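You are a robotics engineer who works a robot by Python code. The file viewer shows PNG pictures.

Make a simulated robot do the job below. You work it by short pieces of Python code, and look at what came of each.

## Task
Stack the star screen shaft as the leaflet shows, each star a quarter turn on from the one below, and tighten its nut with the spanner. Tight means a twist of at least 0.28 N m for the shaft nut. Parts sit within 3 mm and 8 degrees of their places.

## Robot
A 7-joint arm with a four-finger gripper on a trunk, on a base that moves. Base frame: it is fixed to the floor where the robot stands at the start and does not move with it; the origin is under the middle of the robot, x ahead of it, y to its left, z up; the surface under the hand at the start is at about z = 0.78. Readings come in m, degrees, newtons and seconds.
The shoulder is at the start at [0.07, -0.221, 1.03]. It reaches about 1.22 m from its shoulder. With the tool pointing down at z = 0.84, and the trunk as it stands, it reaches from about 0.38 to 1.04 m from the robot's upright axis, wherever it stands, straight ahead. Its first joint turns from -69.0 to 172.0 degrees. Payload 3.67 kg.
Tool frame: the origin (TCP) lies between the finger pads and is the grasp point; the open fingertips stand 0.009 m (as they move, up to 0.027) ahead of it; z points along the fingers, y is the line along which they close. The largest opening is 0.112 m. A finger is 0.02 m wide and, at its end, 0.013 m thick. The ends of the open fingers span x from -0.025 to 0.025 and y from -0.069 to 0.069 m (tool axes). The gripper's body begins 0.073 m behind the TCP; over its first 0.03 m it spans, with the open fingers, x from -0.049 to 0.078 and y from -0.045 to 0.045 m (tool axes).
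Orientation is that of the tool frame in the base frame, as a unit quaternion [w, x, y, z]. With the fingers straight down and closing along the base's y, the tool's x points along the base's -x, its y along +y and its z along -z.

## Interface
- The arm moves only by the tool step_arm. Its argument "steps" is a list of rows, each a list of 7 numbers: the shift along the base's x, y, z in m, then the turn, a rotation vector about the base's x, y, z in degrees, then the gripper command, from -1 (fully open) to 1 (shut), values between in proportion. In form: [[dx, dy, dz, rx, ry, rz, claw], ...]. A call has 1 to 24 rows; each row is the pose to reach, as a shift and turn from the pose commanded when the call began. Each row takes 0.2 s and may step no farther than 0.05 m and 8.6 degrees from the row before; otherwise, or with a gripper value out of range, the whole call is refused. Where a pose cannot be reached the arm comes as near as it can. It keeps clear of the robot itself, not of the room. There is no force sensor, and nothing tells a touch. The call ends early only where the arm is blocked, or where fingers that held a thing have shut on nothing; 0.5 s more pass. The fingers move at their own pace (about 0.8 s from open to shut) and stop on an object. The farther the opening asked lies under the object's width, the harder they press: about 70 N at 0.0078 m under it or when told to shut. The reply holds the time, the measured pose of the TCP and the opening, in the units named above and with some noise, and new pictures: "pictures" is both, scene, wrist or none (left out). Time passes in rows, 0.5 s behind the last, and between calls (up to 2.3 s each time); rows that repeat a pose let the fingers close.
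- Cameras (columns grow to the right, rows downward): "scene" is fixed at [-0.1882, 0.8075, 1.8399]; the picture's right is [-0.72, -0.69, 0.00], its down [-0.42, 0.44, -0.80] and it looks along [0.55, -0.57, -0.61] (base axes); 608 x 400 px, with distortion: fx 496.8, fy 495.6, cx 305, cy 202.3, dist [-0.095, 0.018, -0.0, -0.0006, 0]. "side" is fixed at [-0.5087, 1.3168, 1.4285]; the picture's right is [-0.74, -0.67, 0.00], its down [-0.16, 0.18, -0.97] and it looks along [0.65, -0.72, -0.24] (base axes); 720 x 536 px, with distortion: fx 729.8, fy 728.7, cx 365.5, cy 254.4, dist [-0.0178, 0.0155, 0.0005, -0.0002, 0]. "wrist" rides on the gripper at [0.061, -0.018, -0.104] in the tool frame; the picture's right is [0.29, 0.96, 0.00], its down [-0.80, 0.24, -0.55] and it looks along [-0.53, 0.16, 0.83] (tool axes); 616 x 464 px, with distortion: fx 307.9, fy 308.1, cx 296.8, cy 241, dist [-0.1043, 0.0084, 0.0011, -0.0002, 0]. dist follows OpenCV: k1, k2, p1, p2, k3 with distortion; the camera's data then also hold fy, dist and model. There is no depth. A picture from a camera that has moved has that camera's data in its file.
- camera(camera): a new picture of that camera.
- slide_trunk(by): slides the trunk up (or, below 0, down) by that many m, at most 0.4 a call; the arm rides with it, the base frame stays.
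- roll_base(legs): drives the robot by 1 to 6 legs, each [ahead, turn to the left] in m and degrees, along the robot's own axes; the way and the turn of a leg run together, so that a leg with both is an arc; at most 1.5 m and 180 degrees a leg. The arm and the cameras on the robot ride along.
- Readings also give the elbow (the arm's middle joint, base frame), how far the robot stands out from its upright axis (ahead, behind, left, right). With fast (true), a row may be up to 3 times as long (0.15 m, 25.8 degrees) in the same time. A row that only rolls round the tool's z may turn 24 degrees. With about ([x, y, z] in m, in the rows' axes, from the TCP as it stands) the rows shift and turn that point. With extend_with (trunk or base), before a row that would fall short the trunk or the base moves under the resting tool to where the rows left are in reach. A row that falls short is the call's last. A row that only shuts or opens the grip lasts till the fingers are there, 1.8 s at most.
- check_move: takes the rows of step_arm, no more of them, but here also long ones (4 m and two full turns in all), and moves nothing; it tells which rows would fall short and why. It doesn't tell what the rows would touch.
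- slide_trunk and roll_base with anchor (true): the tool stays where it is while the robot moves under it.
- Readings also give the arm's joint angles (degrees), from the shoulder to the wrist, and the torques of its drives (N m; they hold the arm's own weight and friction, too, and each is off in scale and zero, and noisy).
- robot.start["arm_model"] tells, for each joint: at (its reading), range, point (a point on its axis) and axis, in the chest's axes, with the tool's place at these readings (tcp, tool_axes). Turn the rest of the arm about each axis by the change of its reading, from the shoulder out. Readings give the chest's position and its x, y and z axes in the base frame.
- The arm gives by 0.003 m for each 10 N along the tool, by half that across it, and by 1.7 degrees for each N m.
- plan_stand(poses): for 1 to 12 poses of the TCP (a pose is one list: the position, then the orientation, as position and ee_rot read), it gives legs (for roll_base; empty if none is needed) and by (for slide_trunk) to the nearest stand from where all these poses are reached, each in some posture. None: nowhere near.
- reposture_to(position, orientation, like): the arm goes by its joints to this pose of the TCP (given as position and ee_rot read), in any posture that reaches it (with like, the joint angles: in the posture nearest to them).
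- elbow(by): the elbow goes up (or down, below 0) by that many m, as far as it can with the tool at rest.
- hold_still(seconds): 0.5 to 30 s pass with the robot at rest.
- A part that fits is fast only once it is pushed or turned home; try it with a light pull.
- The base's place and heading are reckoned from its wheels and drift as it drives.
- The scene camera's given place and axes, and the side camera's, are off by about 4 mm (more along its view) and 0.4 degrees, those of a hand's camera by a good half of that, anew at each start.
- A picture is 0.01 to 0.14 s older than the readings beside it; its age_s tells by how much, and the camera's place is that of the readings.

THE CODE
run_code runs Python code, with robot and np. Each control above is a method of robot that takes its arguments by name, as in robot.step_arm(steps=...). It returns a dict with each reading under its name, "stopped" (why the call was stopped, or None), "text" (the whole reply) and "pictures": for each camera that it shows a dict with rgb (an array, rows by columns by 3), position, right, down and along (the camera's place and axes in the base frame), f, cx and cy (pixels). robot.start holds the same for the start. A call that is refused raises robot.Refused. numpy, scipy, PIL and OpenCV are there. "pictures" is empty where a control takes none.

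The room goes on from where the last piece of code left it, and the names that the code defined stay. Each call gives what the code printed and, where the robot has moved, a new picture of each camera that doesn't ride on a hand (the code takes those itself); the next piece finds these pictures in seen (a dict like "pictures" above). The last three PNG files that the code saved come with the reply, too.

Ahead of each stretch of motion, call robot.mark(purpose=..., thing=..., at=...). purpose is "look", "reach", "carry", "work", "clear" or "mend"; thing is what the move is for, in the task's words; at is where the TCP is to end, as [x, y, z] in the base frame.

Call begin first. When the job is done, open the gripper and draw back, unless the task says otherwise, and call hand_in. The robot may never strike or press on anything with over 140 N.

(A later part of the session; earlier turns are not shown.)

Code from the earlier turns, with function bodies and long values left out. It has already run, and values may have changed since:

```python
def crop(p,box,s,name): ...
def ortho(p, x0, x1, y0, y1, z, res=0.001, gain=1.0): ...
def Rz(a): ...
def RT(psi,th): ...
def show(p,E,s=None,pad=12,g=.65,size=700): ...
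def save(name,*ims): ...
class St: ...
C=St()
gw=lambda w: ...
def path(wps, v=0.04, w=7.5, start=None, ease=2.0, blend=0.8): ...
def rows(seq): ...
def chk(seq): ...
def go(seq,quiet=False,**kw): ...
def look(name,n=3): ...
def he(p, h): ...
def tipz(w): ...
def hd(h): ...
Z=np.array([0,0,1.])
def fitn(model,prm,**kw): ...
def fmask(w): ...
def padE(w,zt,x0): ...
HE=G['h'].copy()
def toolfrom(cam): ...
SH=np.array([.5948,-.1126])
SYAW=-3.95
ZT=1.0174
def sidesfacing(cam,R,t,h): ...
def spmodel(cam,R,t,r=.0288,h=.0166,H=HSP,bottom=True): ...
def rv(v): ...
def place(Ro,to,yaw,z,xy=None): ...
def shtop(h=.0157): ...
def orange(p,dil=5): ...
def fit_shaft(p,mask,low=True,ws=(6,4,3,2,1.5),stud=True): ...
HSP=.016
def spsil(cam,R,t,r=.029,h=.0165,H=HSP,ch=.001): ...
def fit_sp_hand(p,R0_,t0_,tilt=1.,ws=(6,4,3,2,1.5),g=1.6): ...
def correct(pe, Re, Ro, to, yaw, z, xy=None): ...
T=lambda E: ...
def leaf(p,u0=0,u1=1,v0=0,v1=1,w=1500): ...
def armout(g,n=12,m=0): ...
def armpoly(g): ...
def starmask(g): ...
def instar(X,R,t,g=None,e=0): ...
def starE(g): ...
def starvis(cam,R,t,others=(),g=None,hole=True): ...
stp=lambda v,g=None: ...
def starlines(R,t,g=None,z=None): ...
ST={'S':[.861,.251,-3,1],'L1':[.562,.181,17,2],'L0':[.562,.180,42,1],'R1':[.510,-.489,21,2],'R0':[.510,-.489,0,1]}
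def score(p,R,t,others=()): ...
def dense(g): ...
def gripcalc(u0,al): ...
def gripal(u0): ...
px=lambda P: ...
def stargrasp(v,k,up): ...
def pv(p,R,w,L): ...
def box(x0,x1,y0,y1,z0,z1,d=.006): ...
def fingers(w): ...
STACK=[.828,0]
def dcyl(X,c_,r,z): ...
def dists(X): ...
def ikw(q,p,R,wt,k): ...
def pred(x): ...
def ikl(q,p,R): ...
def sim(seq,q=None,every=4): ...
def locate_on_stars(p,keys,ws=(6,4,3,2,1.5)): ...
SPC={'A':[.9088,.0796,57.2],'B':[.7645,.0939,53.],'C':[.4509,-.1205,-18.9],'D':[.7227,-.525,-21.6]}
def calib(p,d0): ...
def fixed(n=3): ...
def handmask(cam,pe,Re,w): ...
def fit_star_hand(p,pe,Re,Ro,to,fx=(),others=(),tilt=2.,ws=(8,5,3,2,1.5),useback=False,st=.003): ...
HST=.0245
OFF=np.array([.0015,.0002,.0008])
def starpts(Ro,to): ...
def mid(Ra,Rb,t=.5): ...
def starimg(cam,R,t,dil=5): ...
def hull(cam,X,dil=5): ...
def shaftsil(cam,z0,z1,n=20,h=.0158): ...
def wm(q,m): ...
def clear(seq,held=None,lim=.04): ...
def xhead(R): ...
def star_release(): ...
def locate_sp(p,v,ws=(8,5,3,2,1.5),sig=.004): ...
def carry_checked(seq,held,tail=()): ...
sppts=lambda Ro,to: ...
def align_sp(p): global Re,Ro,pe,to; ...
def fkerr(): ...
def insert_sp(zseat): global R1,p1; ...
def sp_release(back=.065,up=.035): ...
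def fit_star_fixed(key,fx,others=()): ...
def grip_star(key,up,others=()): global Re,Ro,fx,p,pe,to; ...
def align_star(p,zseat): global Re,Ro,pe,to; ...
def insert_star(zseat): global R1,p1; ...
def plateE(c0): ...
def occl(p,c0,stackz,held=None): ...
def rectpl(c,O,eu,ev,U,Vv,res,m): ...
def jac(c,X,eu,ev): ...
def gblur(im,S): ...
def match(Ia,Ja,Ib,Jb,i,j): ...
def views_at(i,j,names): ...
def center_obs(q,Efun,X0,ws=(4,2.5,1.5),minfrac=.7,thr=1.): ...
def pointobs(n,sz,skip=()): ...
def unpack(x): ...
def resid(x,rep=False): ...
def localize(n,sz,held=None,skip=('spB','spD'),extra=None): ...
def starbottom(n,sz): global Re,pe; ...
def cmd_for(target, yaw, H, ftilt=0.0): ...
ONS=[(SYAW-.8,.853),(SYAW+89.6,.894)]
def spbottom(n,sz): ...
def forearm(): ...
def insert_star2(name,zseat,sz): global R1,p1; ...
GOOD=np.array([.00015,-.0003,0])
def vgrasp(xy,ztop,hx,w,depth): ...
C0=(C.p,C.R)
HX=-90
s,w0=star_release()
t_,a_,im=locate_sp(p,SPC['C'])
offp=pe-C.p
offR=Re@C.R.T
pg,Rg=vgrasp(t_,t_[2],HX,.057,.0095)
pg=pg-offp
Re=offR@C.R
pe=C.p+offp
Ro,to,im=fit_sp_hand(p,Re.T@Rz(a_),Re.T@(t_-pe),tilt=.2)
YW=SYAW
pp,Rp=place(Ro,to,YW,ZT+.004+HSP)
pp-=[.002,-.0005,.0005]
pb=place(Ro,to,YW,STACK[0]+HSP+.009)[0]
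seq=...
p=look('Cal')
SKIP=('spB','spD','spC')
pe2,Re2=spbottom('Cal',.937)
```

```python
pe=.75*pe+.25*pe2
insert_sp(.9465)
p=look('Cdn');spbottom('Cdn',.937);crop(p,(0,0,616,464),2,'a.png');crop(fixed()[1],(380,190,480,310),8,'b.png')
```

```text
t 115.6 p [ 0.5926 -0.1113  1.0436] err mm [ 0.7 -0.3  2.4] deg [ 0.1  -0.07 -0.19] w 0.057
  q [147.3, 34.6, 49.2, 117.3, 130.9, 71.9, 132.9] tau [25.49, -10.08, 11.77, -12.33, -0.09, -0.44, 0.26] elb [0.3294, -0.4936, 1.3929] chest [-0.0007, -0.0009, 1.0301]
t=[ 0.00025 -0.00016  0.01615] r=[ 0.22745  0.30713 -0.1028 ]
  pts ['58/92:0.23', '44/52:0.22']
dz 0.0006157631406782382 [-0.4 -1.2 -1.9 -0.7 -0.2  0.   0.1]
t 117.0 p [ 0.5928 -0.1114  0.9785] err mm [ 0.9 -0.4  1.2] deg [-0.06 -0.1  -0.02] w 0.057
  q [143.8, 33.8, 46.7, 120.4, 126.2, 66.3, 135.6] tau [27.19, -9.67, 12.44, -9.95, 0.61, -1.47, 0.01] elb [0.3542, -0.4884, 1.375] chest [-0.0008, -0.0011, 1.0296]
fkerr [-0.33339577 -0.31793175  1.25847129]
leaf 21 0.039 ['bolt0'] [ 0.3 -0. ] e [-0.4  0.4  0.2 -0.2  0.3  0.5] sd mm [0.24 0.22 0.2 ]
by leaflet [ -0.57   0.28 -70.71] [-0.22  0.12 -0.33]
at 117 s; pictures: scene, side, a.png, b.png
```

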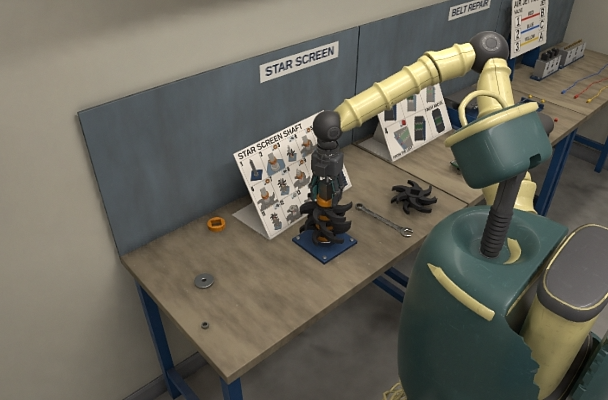

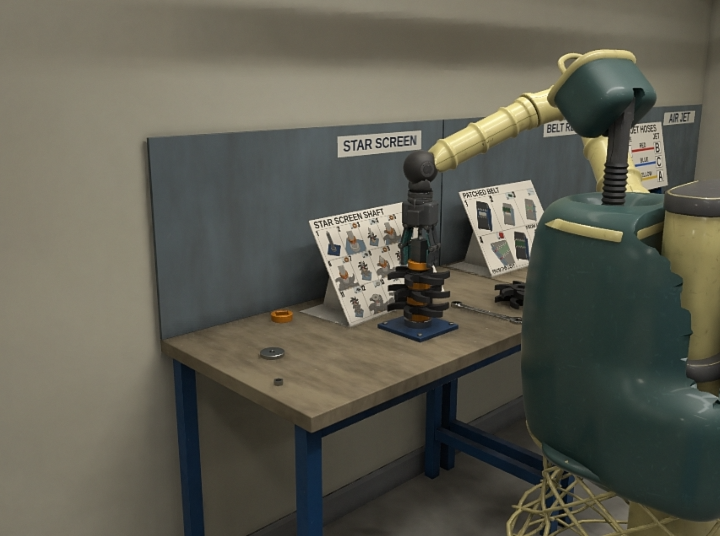

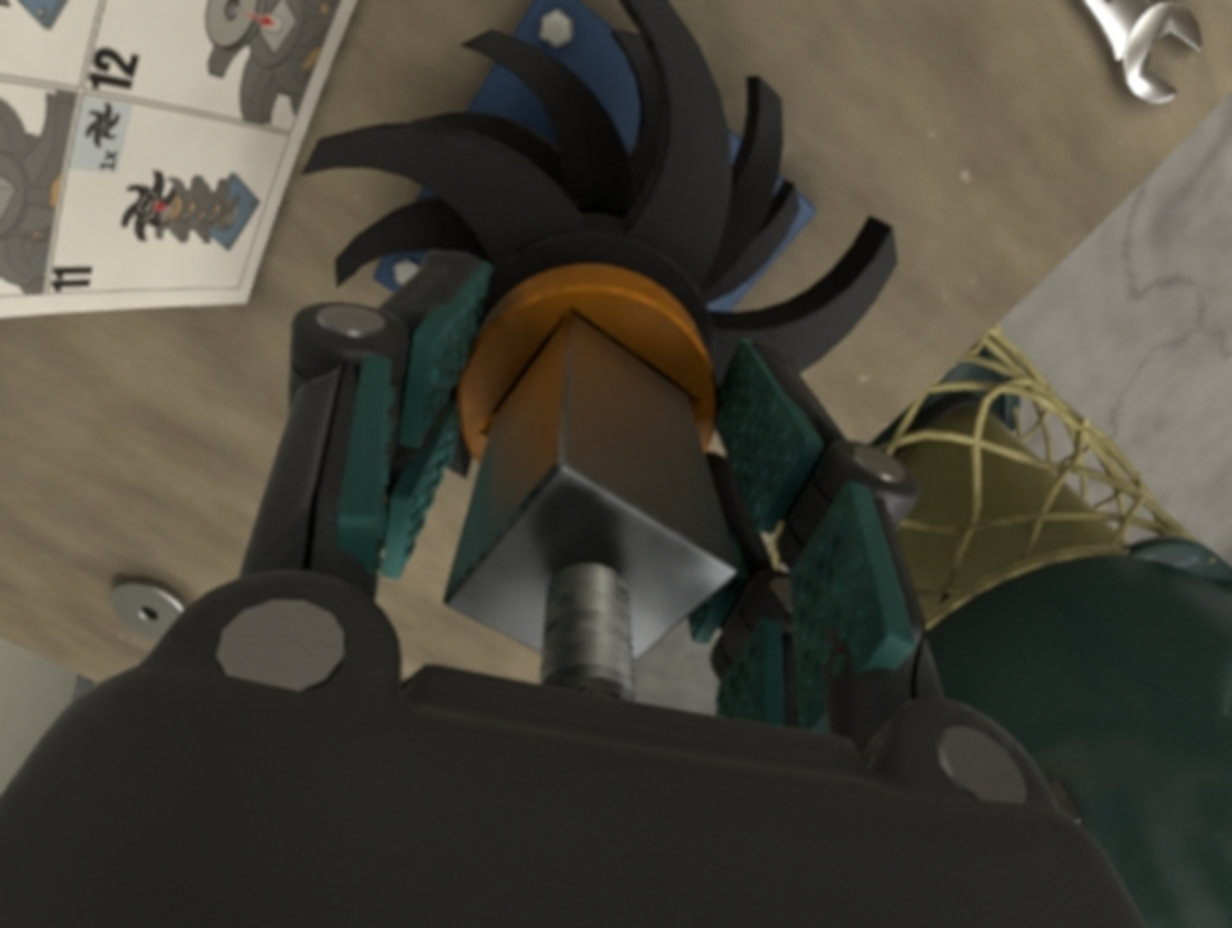

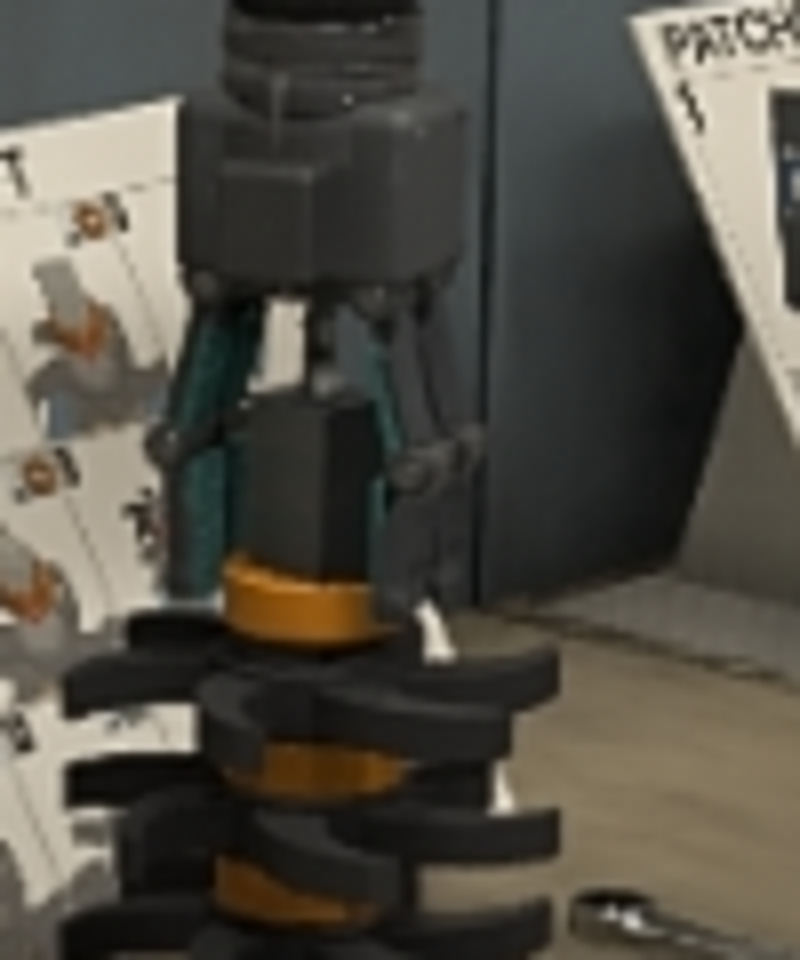

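```python
def vrelease(w=.070):
    return [(C.p.copy(),C.R,gw(w))]
for KK in (-2,-3):
    pg,Rg,hx=stargrasp(ST['R1'],KK,0.);pg-=OFF;s=vrelease()
    seq=s+path([(C.p+.07*hd(xhead(C.R))+.045*Z,None,None,.025),((.55,-.36,.985),mid(C.R,Rg,.5),gw(.045)),(pg+.055*Z,Rg,gw(.028)),(pg+.028*Z,Rg,gw(.028),.02)],start=s[-1])
    print(KK,hx);clear(seq);q=sim(seq,every=6)
    Rs_,ts_=stp(ST['R1']);Ro_,to_=Rg.T@Rs_,Rg.T@(ts_-pg);pp,Rp=place(Ro_,to_,SYAW+90,ZT+.07)
    tail=[(pg,Rg,0),(pg+[.05,.1,.2],Rg,0),(pp,Rp,0),(pp-.11*Z,Rp,0)];q=sim(path(tail,start=seq[-1]),q,every=6)
    print(robot.check_move(steps=rows(seq[1::2]+tail))['text'])
```

```text
-2 -75.22645386745404
19 {('body', 'shaft'): (0.0034, 0), ('fing', 'shaft'): (0.0121, 1), ('fing', 'stack'): (0.0217, 0), ('fing', 'R1'): (0.0087, 18), ('fing', 'R0'): (0.0322, 18)}
5 [ 0.603 -0.202  1.017] [148.  43.  44. 119. 126.  74. 127.] elb [ 0.3  -0.56  1.35] sw 58 d_shaft 0.152
11 [ 0.535 -0.411  0.962] [161.  74.  30. 123. 114.  87. 115.] elb [ 0.15 -0.72  1.17] sw 83 d_shaft 0.226
17 [ 0.488 -0.569  0.87 ] [161. 104.  36. 118.  97. 109.  99.] elb [ 0.06 -0.73  0.92] sw 110 d_shaft 0.385
18 [ 0.488 -0.569  0.864] [160. 105.  36. 118.  96. 109.  99.] elb [ 0.06 -0.73  0.92] sw 110 d_shaft 0.508
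5 [ 0.526 -0.493  0.989] [165.  85.  33. 117. 113. 100. 108.] elb [ 0.12 -0.74  1.09] sw 96 d_shaft 0.454
11 [ 0.599 -0.313  1.065] [150.  56.  44. 111. 131.  89.  83.] elb [ 0.25 -0.64  1.29] sw 71 d_shaft 0.330
17 [ 0.658 -0.164  1.03 ] [136.  39.  54. 105. 132.  84.  59.] elb [ 0.38 -0.52  1.32] sw 61 d_shaft 0.233
19 [ 0.658 -0.164  0.984] [133.  39.  52. 107. 130.  81.  60.] elb [ 0.39 -0.53  1.3 ] sw 60 d_shaft 0.195
every row is in reach
-3 -135.22645386745404
18 {('body', 'shaft'): (0.0034, 0), ('fing', 'shaft'): (0.0121, 1), ('fing', 'stack'): (0.0217, 0), ('fing', 'R1'): (0.0088, 17), ('fing', 'R0'): (0.0324, 17)}
5 [ 0.602 -0.206  1.017] [149.  44.  43. 119. 126.  73. 131.] elb [ 0.3  -0.56  1.36] sw 57 d_shaft 0.152
11 [ 0.512 -0.408  0.955] [166.  81.  29. 129. 107.  89. 158.] elb [ 0.13 -0.73  1.12] sw 90 d_shaft 0.229
17 [ 0.43  -0.512  0.864] [156. 115.  47. 134.  90. 109. 164.] elb [ 0.01 -0.7   0.84] sw 120 d_shaft 0.386
5 [ 0.468 -0.436  0.989] [ 60.  94. 143. 132. 109.  95. 176.] elb [ 0.07 -0.74  1.07] sw 100 d_shaft 0.418
11 [ 0.533 -0.3    1.065] [ 81.  66. 134. 124. 113. 111. 166.] elb [ 0.31 -0.68  1.02] sw 114 d_shaft 0.336
17 [ 0.582 -0.194  1.03 ] [ 86.  53. 122. 119. 111. 108. 141.] elb [ 0.41 -0.62  1.03] sw 109 d_shaft 0.234
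19 [ 0.582 -0.194  0.984] [ 83.  55. 120. 121. 107. 105. 139.] elb [ 0.4  -0.63  1.01] sw 108 d_shaft 0.196
would fall short: row 11, 12 (row 11: joint 3, 7 at its end (1 is at the shoulder); short by 0.081 m and 0.0 degrees; another posture of the arm reaches the last pose; with extend_with the robot looks for a place from which the rows are in reach)
at 117 s; pictures: scene, side
```

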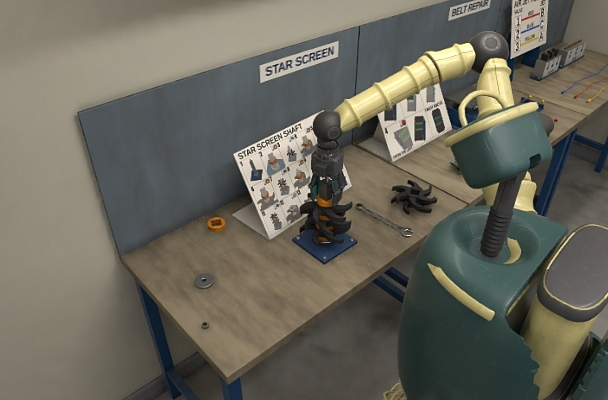

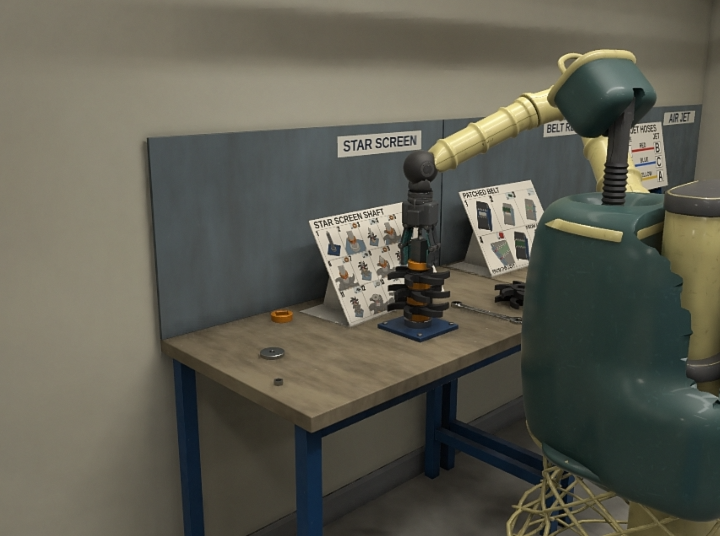

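```python
for KK,yw in ((0,SYAW-90),(-1,SYAW-90),(-3,SYAW+90)):
    pg,Rg,hx=stargrasp(ST['R1'],KK,0.);pg-=OFF;s=vrelease()
    seq=s+path([(C.p+.07*hd(xhead(C.R))+.045*Z,None,None,.025),((.5*(pg[0]+.62),-.36,.985),mid(C.R,Rg,.5),gw(.045)),(pg+.055*Z,Rg,gw(.028)),(pg+.028*Z,Rg,gw(.028),.02)],start=s[-1])
    print(KK,hx);clear(seq);q=sim(seq,every=6)
    Rs_,ts_=stp(ST['R1']);Ro_,to_=Rg.T@Rs_,Rg.T@(ts_-pg);pp,Rp=place(Ro_,to_,yw,ZT+.07)
    tail=[(pg,Rg,0),(pg+.05*Z,Rg,0),(np.array([.5*(pg[0]+pp[0])+.03,-.36,1.0]),mid(Rg,Rp),0),(pp,Rp,0),(pp-.11*Z,Rp,0)];q=sim(path(tail,start=seq[-1]),q,every=6)
    print(robot.check_move(steps=rows(seq[1::2]+tail))['text'])
```

```text
0 44.77354613254595
24 {('body', 'shaft'): (0.0034, 0), ('fing', 'shaft'): (0.0121, 1), ('fing', 'stack'): (0.0217, 0), ('fing', 'R1'): (0.0082, 23), ('fing', 'R0'): (0.0318, 23)}
5 [ 0.61  -0.194  1.019] [147.  42.  45. 117. 126.  74. 122.] elb [ 0.31 -0.55  1.35] sw 57 d_shaft 0.152
11 [ 0.605 -0.326  0.992] [144.  57.  45. 116. 118.  87.  72.] elb [ 0.27 -0.64  1.26] sw 70 d_shaft 0.217
17 [ 0.594 -0.42   0.934] [140.  66.  44. 116. 109.  93.  23.] elb [ 0.24 -0.69  1.19] sw 76 d_shaft 0.282
23 [ 0.586 -0.47   0.864] [137.  71.  41. 116.  99.  92.  -6.] elb [ 0.22 -0.71  1.15] sw 77 d_shaft 0.314
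5 [ 0.598 -0.425  0.933] [139.  66.  44. 114. 110.  94.  18.] elb [ 0.24 -0.68  1.19] sw 76 d_shaft 0.317
11 [ 0.609 -0.329  1.017] [144.  57.  46. 111. 126.  89.  64.] elb [ 0.27 -0.64  1.26] sw 71 d_shaft 0.304
17 [ 0.585 -0.201  1.085] [152.  47.  45. 115. 137.  77. 113.] elb [ 0.27 -0.58  1.35] sw 62 d_shaft 0.285
21 [ 0.583 -0.191  0.984] [147.  47.  41. 121. 131.  66. 119.] elb [ 0.3  -0.58  1.33] sw 59 d_shaft 0.194
every row is in reach
-1 -15.226453867454047
18 {('body', 'shaft'): (0.0034, 0), ('fing', 'shaft'): (0.0121, 1), ('fing', 'stack'): (0.0217, 0), ('fing', 'R1'): (0.0082, 17), ('fing', 'R0'): (0.0319, 17)}
5 [ 0.609 -0.204  1.017] [147.  44.  44. 118. 125.  74. 123.] elb [ 0.31 -0.56  1.35] sw 58 d_shaft 0.152
11 [ 0.584 -0.421  0.954] [148.  68.  38. 115. 115.  90.  72.] elb [ 0.21 -0.7   1.2 ] sw 77 d_shaft 0.227
17 [ 0.566 -0.548  0.864] [146.  80.  34. 110. 105.  95.  40.] elb [ 0.16 -0.73  1.1 ] sw 83 d_shaft 0.371
5 [ 0.568 -0.471  0.933] [149.  75.  37. 114. 114.  93.  70.] elb [ 0.17 -0.72  1.15] sw 83 d_shaft 0.398
11 [ 0.563 -0.32   1.017] [154.  64.  39. 121. 125.  80. 126.] elb [ 0.21 -0.68  1.24] sw 75 d_shaft 0.313
17 [ 0.523 -0.153  1.085] [172.  33.  28. 128. 146.  55. 169.] elb [ 0.16 -0.49  1.47] sw 39 d_shaft 0.281
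21 [ 0.52  -0.141  0.984] [169.  23.  20. 134. 148.  37. 169.] elb [ 0.2  -0.41  1.5 ] sw 27 d_shaft 0.194
would fall short: row 13, 14 (row 13: joint 1, 7 at its end (1 is at the shoulder); short by 0.017 m and 4.0 degrees; another posture of the arm reaches the last pose; with extend_with the robot looks for a place from which the rows are in reach)
-3 -135.22645386745404
18 {('body', 'shaft'): (0.0034, 0), ('fing', 'shaft'): (0.0121, 1), ('fing', 'stack'): (0.0217, 0), ('fing', 'R1'): (0.0088, 17), ('fing', 'R0'): (0.0324, 17)}
5 [ 0.599 -0.204  1.017] [149.  44.  43. 120. 126.  73. 131.] elb [ 0.3  -0.56  1.36] sw 57 d_shaft 0.152
11 [ 0.499 -0.402  0.959] [166.  83.  31. 131. 108.  90. 158.] elb [ 0.12 -0.73  1.11] sw 92 d_shaft 0.227
17 [ 0.43  -0.512  0.864] [157. 115.  46. 134.  90. 110. 164.] elb [ 0.02 -0.7   0.84] sw 120 d_shaft 0.386
5 [ 0.491 -0.425  0.951] [163.  91.  36. 130. 106.  95. 158.] elb [ 0.1  -0.74  1.04] sw 100 d_shaft 0.390
11 [ 0.57  -0.24   1.068] [150.  55.  48. 119. 131.  79. 128.] elb [ 0.25 -0.63  1.3 ] sw 70 d_shaft 0.292
16 [ 0.582 -0.194  0.984] [142.  51.  48. 121. 127.  71. 122.] elb [ 0.31 -0.61  1.29] sw 65 d_shaft 0.196
every row is in reach
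at 117 s; pictures: scene, side
```

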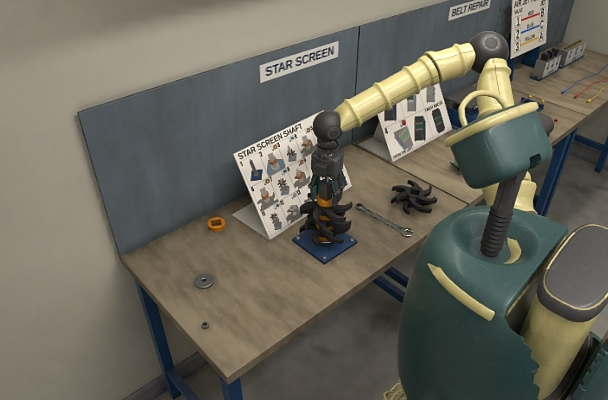

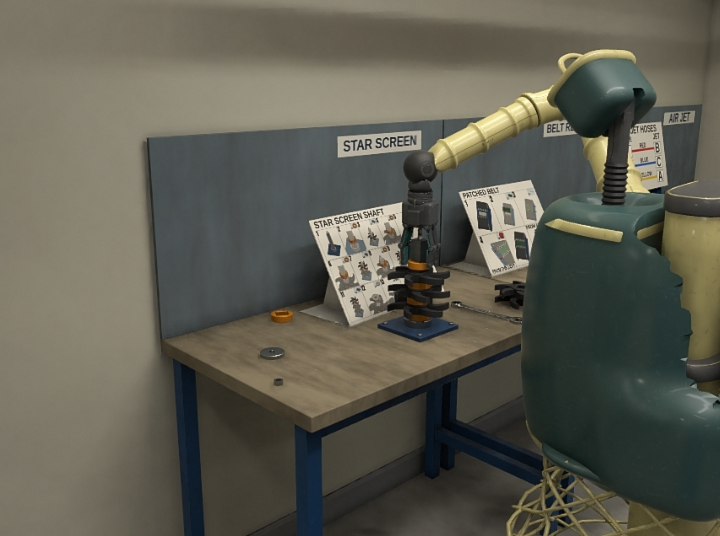

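```python
KK=0;YW=SYAW-90
pg,Rg,hx=stargrasp(ST['R1'],KK,0.);pg-=OFF;s=vrelease()
seq=s+path([(C.p+.07*hd(xhead(C.R))+.045*Z,None,None,.025),((.5*(pg[0]+.62),-.36,.985),mid(C.R,Rg,.5),gw(.045)),(pg+.055*Z,Rg,gw(.028)),(pg+.028*Z,Rg,gw(.028),.02)],start=s[-1])
robot.mark(purpose='reach',thing='star',at=pg.tolist())
go(seq);p=look('R1pre');pe,Re,im=locate_on_stars(p,['R1','R0'],ws=(8,6,4,3,2,1.5));save('a.png',im);print(fkerr()*1e3);crop(fixed()[1],(380,220,480,340),8,'b.png')
```

```text
t 122.4 p [ 0.5869 -0.4689  0.8638] err mm [ 0.9  0.8 -0.1] deg [ 0.04  0.05 -0.04] w 0.0294
  q [137.1, 70.8, 40.9, 116.2, 99.9, 91.7, -6.4] tau [22.01, -26.59, 15.83, -4.84, 0.04, 0.01, 0.12] elb [0.2252, -0.7026, 1.1542] chest [-0.0007, -0.0012, 1.0298]
e=[ 0.00034 -0.00183 -0.00155  0.00029  0.00121 -0.00161]
  pts ['117/193:0.29']
tool-cmd [3.88 2.44 1.93] [ 0.08  0.02 -0.01]  cam-cmd [2.3  0.55 2.14]
[ 0.02616252 -0.09692467  1.16729108]
at 122 s; pictures: scene, side, a.png, b.png
```

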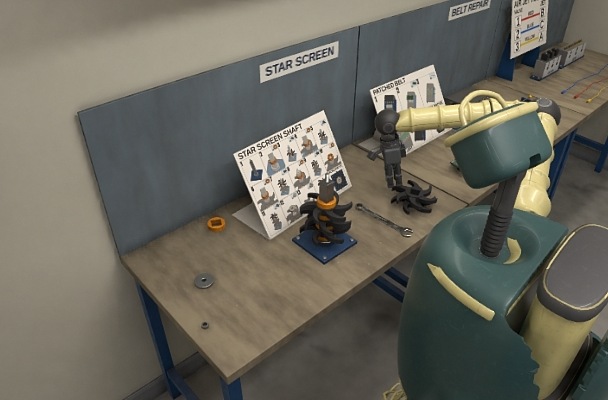

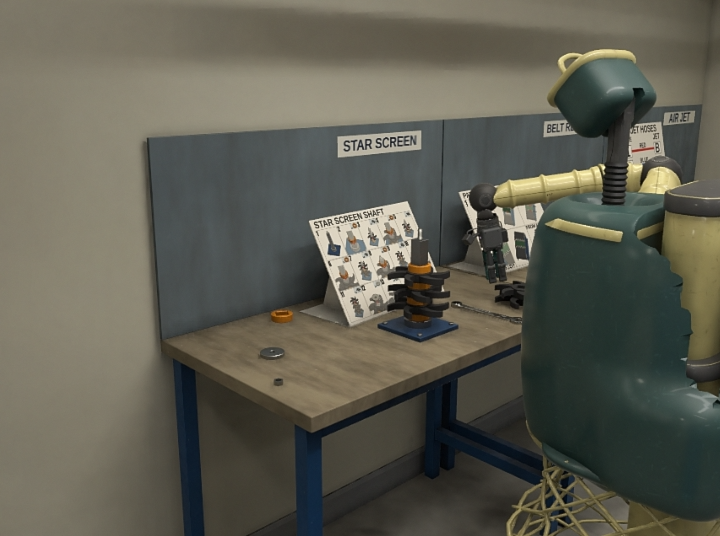

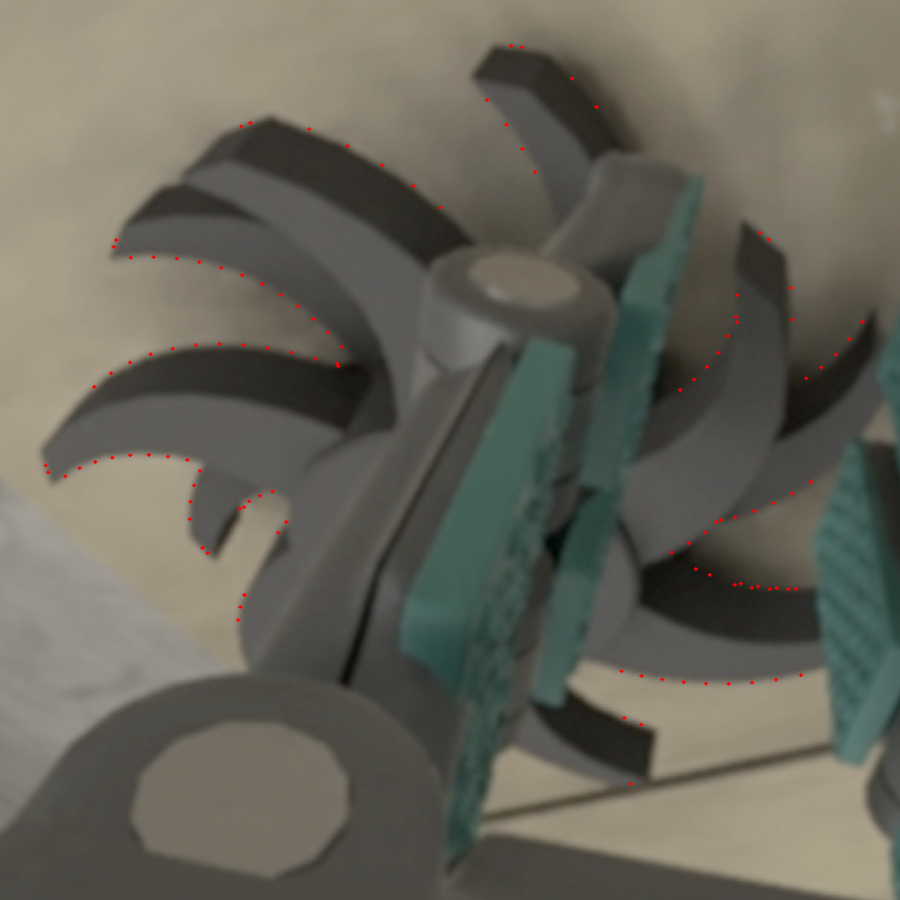

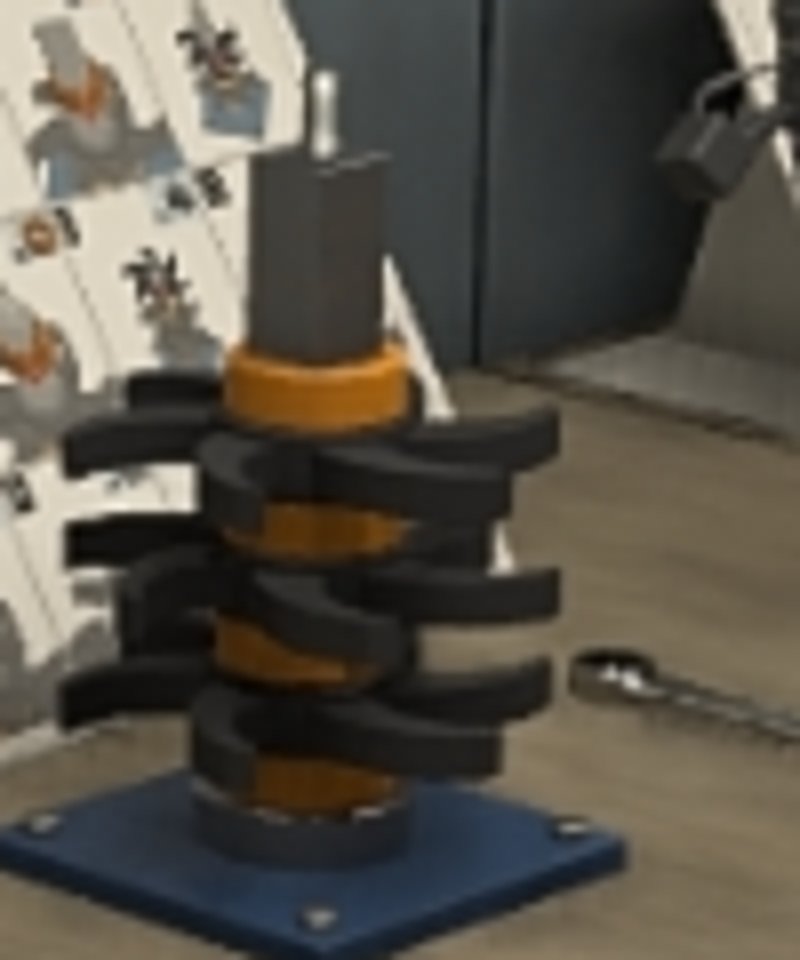

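```python
grip_star('R1',.0,['R0'])
assert .0135<C.last['gripper_width']<.018 and abs(fkerr()[2])<.003
del ST['R1'];zseat=.954
pp,Rp=place(Ro,to,YW-.3,ZT+.003+HST);pp+=GOOD-[.0018,-.0008,.0003];pb=place(Ro,to,YW,zseat+HST)[0]
seq=path([(C.p+.02*Z,None,None,.015),((.60,-.37,1.01),mid(C.R,Rp,.5),None),(pp+[0,-.06,.056],mid(C.R,Rp,.93),None),(pp+.048*Z,Rp,None,.03),(pp+.032*Z,Rp,None,.012),(pp,Rp,None,.015)],w=8)
carry_checked(seq,starpts(Ro,to),[(pb,Rp,C.g)])
robot.mark(purpose='carry',thing='star',at=pb.tolist())
go(seq);p=look('R1al');crop(p,(0,0,616,464),2,'c.png')
Ro,to,im=fit_star_hand(p,C.p,C.R,Ro,to,(),[(Rz(y),np.r_[SH,z]) for y,z in ONS],tilt=.3,ws=(3,2,1.5));save('a.png',im);b_=starbottom('R1al',.937)
```

```text
t 124.7 p [ 0.5844 -0.4715  0.8344] err mm [ 0.8  0.5 -0.3] deg [ 0.08 -0.05 -0.04] w 0.0159
  q [134.1, 71.7, 41.2, 116.8, 97.5, 89.7, -5.9] tau [22.08, -25.16, 15.21, -4.36, 0.19, 0.37, 0.19] elb [0.2229, -0.7105, 1.1371] chest [-0.0005, -0.0012, 1.0304]
fkerr [0.24102314 0.5671692  1.24197195]
  pts ['44/103:0.14', '71/82:0.09', '26/54:0.57']
t=[-0.06916 -0.03862  0.01928] r=[ 0.01115  0.02282 -0.01262] f=[0.00011 0.00073 0.00221]
  pts ['44/100:0.14', '73/84:0.09', '26/56:0.60']
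  change in hand mm [-0.62 -1.53  1.21] deg [-0.02  0.21  1.11]
22 {('fing', 'R0'): (0.0058, 0), ('fing', 'table'): (0.0249, 0), ('held', 'R0'): (0.0052, 0), ('held', 'table'): (0.0253, 0), ('held', 'shaft'): (0.0084, 21), ('fing', 'shaft'): (0.0317, 21)}
every row is in reach
t 129.6 p [ 0.5807 -0.191   1.0533] err mm [0.  1.4 2.7] deg [-0.05 -0.04 -0.08] w 0.0159
  q [151.0, 46.6, 44.1, 118.3, 135.3, 72.9, 119.6] tau [25.19, -17.44, 14.08, -11.84, 0.36, -0.83, 0.27] elb [0.2738, -0.5837, 1.349] chest [-0.0004, 0.0002, 1.0305]
  pts ['61/120:0.18']
t=[-0.06932 -0.03872  0.01949] r=[-0.00627 -0.00033  0.00616] f=[0. 0. 0.]
  pts ['61/120:0.18']
  change in hand mm [-0.22  0.01 -0.17] deg [-0.06 -0.01 -0.11]
leaf 42 0.032 ['bolt0'] [0.  0.1] e [ 0.4  0.6  0.   0.3  0.2 -1.2] sd mm [0.16 0.16 0.14]
star bottom [ 0.31 -0.18  4.19] [-0.18  0.2  -0.51] tool-cmd [ 1.87 -0.78  1.94]
at 130 s; pictures: scene, side, b.png, c.png, a.png
```

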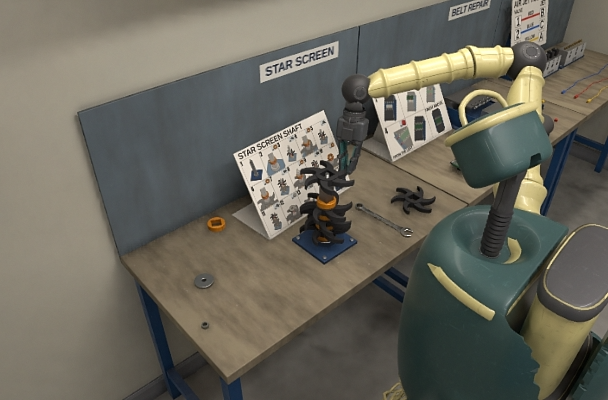

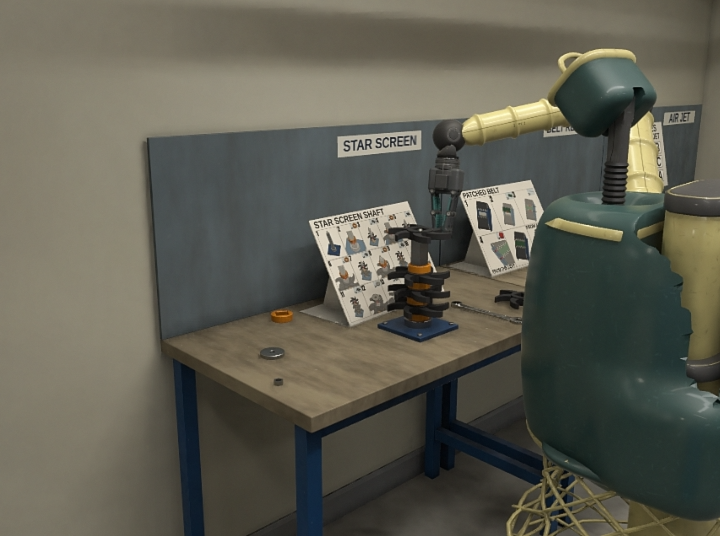

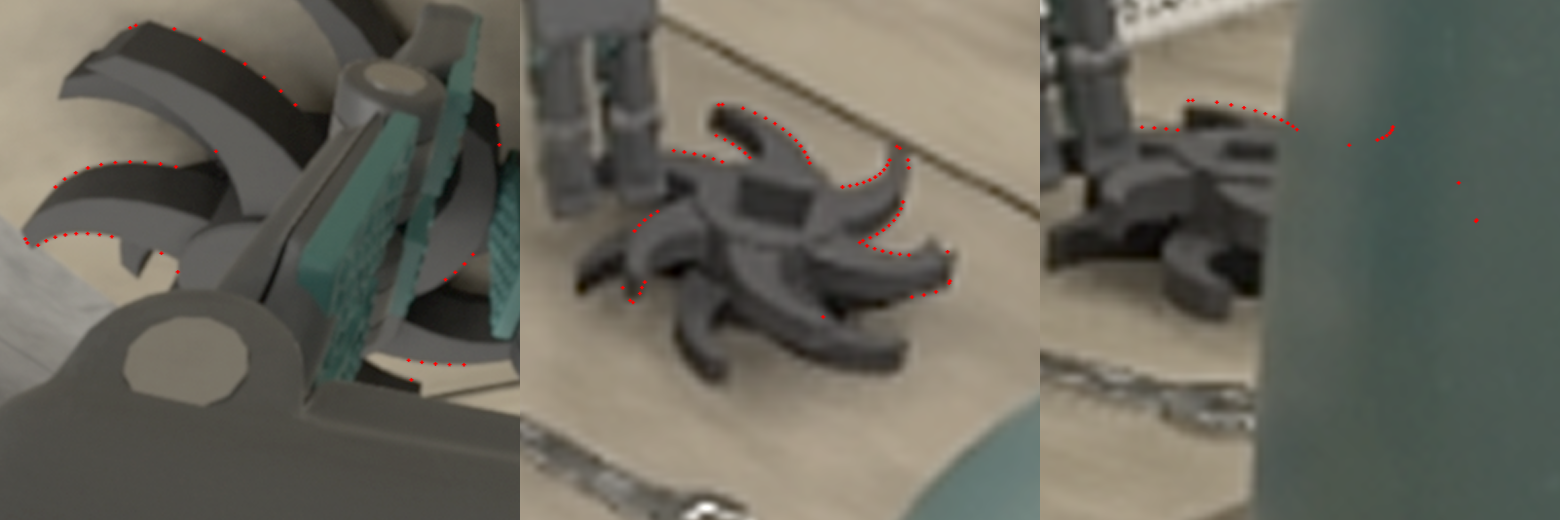

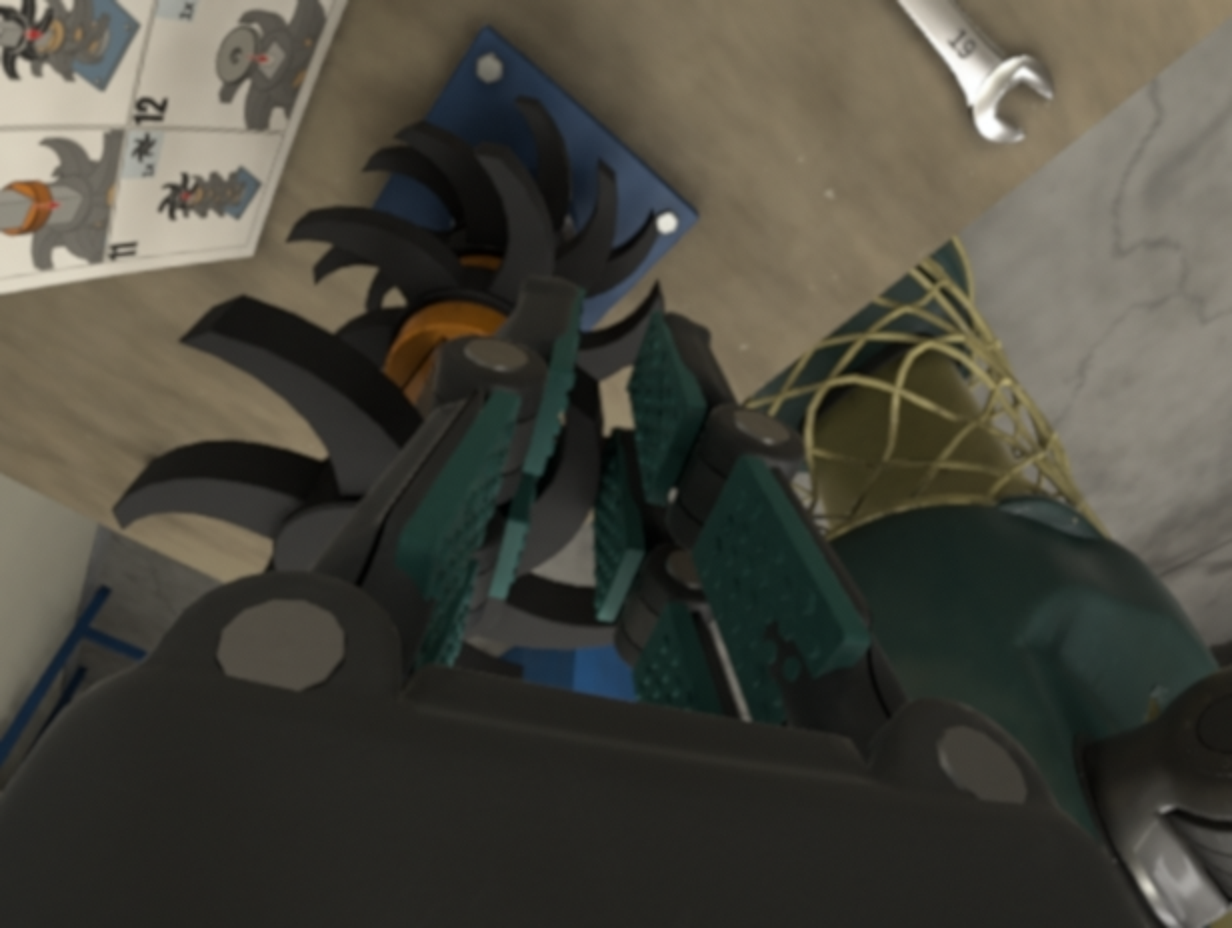

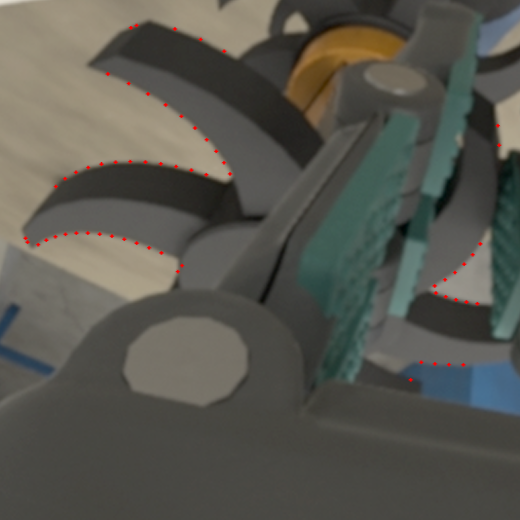

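```python
import inspect
insert_star2('R1',zseat,.937)
```

```text
[-0.06829949 -0.13736631 -4.19301304]
t 130.7 p [ 0.5808 -0.1917  1.0425] err mm [0.2 0.9 2.1] deg [-0.05 -0.04 -0.14] w 0.0159
  q [150.6, 46.7, 43.6, 119.0, 134.6, 71.9, 119.8] tau [25.31, -18.32, 13.29, -10.15, 0.66, -0.49, 0.07] elb [0.2764, -0.5824, 1.3458] chest [-0.0003, 0.0001, 1.0305]
leaf 40 0.043 [] [] e [ 0.3 -0.7 -0.8  1.2  0.9 -1.3] sd mm [0.16 0.16 0.14]
star bottom [-0.19 -0.1  -6.25] [-0.17  0.19 -0.58] tool-cmd [ 1.34 -0.55  1.69]
t 132.4 p [ 0.5811 -0.192   0.9842] err mm [0.5 0.6 1.6] deg [0.19 0.05 0.21] w 0.0159
  q [147.1, 47.1, 41.7, 121.6, 130.5, 66.9, 120.6] tau [23.58, -18.68, 13.88, -9.95, 0.32, -0.86, 0.15] elb [0.2962, -0.5857, 1.3253] chest [-0.0005, -0.0011, 1.0292]
leaf 31 0.047 ['bolt0'] [-3.   6.1] e [ 0.1 -0.8 -0.3  1.5 -0.6  2.4] sd mm [0.19 0.18 0.19]
star bottom [  0.22  -0.24 -64.24] [-0.01  0.22 -0.46] tool-cmd [ 1.93 -0.81  1.32]
0.9531611518648945
at 132 s; pictures: scene, side
```

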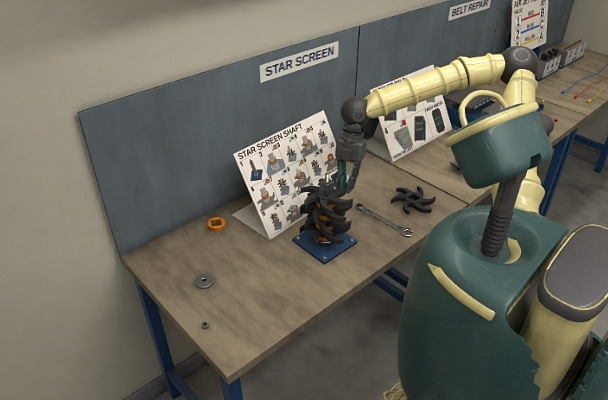

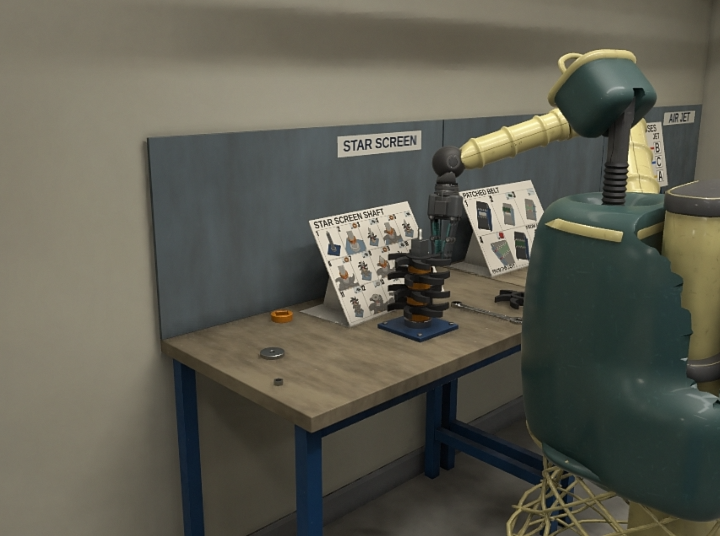

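```python
ONS.append((SYAW+90,.978)); STACK[:]=[.978,1]
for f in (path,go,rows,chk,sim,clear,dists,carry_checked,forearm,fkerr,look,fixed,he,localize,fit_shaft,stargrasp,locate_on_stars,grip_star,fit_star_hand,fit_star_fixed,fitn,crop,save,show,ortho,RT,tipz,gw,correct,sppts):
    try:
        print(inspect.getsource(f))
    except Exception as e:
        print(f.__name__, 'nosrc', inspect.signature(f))
```

```text
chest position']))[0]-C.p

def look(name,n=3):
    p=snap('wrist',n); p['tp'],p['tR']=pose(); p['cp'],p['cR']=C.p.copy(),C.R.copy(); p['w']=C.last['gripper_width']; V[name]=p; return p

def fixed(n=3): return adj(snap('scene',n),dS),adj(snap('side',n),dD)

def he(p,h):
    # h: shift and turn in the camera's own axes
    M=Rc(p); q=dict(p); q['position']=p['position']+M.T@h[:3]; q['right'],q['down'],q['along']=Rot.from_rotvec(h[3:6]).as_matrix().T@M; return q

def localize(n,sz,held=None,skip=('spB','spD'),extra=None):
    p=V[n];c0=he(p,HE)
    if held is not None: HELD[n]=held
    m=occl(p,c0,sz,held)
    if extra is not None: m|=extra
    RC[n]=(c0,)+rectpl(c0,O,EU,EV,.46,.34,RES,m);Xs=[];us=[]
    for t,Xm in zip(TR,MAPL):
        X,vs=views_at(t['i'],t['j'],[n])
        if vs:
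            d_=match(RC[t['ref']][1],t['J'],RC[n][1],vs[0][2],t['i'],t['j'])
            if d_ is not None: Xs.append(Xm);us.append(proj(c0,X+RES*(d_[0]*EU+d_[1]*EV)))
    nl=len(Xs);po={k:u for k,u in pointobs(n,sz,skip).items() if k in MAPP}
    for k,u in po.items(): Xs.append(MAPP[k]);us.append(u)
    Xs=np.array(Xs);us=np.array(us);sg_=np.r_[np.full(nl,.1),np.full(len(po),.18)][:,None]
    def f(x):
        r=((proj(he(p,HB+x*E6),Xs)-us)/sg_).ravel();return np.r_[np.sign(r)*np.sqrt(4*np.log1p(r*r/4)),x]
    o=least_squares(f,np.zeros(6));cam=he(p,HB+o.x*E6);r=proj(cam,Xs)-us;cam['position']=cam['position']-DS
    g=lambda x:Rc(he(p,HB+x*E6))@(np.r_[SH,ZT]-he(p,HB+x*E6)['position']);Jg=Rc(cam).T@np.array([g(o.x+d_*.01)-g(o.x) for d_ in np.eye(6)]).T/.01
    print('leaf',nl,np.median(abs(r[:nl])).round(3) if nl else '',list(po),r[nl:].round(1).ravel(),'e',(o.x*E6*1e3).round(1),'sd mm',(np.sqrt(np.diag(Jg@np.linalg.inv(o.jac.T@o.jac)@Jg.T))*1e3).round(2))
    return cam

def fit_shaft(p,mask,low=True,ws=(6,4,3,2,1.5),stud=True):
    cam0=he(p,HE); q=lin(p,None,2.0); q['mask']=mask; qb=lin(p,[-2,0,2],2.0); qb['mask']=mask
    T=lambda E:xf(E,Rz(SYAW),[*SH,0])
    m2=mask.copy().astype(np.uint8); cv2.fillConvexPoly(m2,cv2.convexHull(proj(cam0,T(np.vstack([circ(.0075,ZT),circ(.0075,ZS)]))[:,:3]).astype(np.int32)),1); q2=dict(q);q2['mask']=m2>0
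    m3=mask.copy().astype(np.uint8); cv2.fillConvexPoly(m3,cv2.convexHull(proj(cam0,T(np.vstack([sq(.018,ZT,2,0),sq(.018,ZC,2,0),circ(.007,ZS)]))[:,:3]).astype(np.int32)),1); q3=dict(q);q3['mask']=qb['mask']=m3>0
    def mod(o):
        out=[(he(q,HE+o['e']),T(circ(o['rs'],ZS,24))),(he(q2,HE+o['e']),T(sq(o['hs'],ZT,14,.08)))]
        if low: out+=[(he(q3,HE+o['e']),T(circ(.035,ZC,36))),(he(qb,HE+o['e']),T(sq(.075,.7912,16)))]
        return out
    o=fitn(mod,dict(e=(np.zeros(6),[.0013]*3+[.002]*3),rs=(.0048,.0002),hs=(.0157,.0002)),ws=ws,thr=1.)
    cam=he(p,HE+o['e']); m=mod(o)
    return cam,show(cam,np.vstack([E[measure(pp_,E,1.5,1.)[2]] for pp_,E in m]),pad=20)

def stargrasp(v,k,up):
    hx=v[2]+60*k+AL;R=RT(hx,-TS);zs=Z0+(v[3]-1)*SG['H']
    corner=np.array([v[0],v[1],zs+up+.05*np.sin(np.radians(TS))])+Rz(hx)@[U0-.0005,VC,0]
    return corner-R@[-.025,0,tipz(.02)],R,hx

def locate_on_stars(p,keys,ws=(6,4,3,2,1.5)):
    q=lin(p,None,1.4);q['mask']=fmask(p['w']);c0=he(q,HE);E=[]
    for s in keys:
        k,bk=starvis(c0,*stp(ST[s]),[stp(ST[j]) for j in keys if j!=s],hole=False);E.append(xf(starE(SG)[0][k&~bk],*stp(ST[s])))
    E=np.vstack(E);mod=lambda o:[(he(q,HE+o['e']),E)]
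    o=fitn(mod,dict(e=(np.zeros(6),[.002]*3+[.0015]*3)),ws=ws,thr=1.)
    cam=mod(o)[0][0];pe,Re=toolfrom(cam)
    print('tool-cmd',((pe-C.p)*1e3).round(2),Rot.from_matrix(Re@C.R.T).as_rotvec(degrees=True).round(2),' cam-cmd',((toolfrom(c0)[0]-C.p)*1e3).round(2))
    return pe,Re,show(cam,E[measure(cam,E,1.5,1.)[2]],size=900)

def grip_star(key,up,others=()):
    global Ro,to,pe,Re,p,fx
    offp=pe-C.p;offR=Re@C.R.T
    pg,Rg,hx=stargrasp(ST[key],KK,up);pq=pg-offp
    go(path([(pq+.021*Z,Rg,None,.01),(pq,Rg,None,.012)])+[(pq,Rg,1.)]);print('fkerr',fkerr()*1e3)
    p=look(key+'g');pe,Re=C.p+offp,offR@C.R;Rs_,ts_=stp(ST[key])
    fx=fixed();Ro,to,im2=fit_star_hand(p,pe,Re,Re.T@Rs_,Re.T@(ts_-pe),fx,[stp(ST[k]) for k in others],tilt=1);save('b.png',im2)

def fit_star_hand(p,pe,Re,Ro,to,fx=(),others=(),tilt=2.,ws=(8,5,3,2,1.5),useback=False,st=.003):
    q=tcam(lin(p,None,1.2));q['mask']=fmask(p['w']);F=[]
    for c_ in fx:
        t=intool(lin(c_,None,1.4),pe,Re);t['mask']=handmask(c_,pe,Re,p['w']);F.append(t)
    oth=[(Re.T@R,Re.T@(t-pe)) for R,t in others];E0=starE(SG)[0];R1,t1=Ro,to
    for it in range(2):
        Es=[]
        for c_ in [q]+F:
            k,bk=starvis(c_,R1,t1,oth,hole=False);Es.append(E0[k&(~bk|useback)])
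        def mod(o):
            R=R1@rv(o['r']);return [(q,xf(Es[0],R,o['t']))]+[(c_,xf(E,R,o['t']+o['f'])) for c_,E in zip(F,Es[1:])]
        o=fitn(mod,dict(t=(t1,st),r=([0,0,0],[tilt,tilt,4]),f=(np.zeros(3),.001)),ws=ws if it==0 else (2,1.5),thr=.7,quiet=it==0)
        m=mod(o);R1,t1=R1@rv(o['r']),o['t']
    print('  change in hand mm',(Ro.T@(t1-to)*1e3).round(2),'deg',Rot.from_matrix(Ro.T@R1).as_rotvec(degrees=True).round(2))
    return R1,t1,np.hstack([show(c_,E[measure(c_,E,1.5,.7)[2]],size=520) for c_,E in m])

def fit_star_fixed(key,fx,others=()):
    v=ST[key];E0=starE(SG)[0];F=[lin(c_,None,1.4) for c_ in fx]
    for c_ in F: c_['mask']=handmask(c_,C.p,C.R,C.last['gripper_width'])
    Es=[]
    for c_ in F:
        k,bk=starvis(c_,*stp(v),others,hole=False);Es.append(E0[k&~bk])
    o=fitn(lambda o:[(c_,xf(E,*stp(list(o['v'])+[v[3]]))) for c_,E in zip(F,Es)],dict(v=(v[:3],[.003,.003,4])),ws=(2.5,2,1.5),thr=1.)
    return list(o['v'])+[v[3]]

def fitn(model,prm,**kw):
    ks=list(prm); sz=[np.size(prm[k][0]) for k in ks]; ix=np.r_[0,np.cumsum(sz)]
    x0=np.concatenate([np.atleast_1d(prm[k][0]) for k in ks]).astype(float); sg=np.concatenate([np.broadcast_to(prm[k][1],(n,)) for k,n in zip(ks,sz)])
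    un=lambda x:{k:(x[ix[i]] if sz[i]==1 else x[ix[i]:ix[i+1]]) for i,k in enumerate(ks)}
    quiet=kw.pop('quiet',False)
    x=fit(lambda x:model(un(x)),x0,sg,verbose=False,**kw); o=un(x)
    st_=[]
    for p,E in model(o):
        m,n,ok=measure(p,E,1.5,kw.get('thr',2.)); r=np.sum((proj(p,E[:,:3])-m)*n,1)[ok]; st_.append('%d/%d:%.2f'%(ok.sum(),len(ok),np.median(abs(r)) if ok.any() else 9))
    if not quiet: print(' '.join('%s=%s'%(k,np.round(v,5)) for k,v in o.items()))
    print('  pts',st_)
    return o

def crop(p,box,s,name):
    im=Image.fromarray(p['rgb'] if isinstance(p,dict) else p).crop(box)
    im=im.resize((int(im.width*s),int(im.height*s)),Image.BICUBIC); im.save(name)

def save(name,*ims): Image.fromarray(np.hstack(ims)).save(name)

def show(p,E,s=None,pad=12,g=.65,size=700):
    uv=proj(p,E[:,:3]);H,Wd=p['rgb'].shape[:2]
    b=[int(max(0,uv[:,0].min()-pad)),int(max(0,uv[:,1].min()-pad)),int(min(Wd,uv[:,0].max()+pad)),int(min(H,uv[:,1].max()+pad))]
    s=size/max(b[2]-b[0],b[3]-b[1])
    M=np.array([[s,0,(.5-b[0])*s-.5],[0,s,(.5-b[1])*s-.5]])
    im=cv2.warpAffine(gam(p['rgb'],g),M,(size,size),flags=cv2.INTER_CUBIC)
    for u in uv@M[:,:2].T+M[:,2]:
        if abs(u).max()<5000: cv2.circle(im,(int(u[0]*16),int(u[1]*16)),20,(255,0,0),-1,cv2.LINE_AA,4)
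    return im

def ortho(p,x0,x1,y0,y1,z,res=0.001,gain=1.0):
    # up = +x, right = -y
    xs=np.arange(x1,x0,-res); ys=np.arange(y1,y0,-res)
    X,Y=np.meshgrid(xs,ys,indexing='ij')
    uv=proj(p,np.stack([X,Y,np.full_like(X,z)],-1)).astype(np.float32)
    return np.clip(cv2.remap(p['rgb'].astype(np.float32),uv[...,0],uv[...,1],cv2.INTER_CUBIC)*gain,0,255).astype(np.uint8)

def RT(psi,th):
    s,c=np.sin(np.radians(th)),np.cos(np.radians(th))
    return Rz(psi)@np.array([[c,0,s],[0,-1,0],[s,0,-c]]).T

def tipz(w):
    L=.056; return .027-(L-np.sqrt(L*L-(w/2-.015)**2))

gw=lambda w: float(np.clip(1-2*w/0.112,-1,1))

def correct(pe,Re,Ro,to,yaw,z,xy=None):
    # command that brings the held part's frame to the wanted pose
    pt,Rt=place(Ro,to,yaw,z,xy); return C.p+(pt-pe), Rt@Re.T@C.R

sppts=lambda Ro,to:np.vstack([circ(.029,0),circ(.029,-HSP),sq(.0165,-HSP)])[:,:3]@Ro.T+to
at 132 s; pictures: none, as the robot has not moved
```

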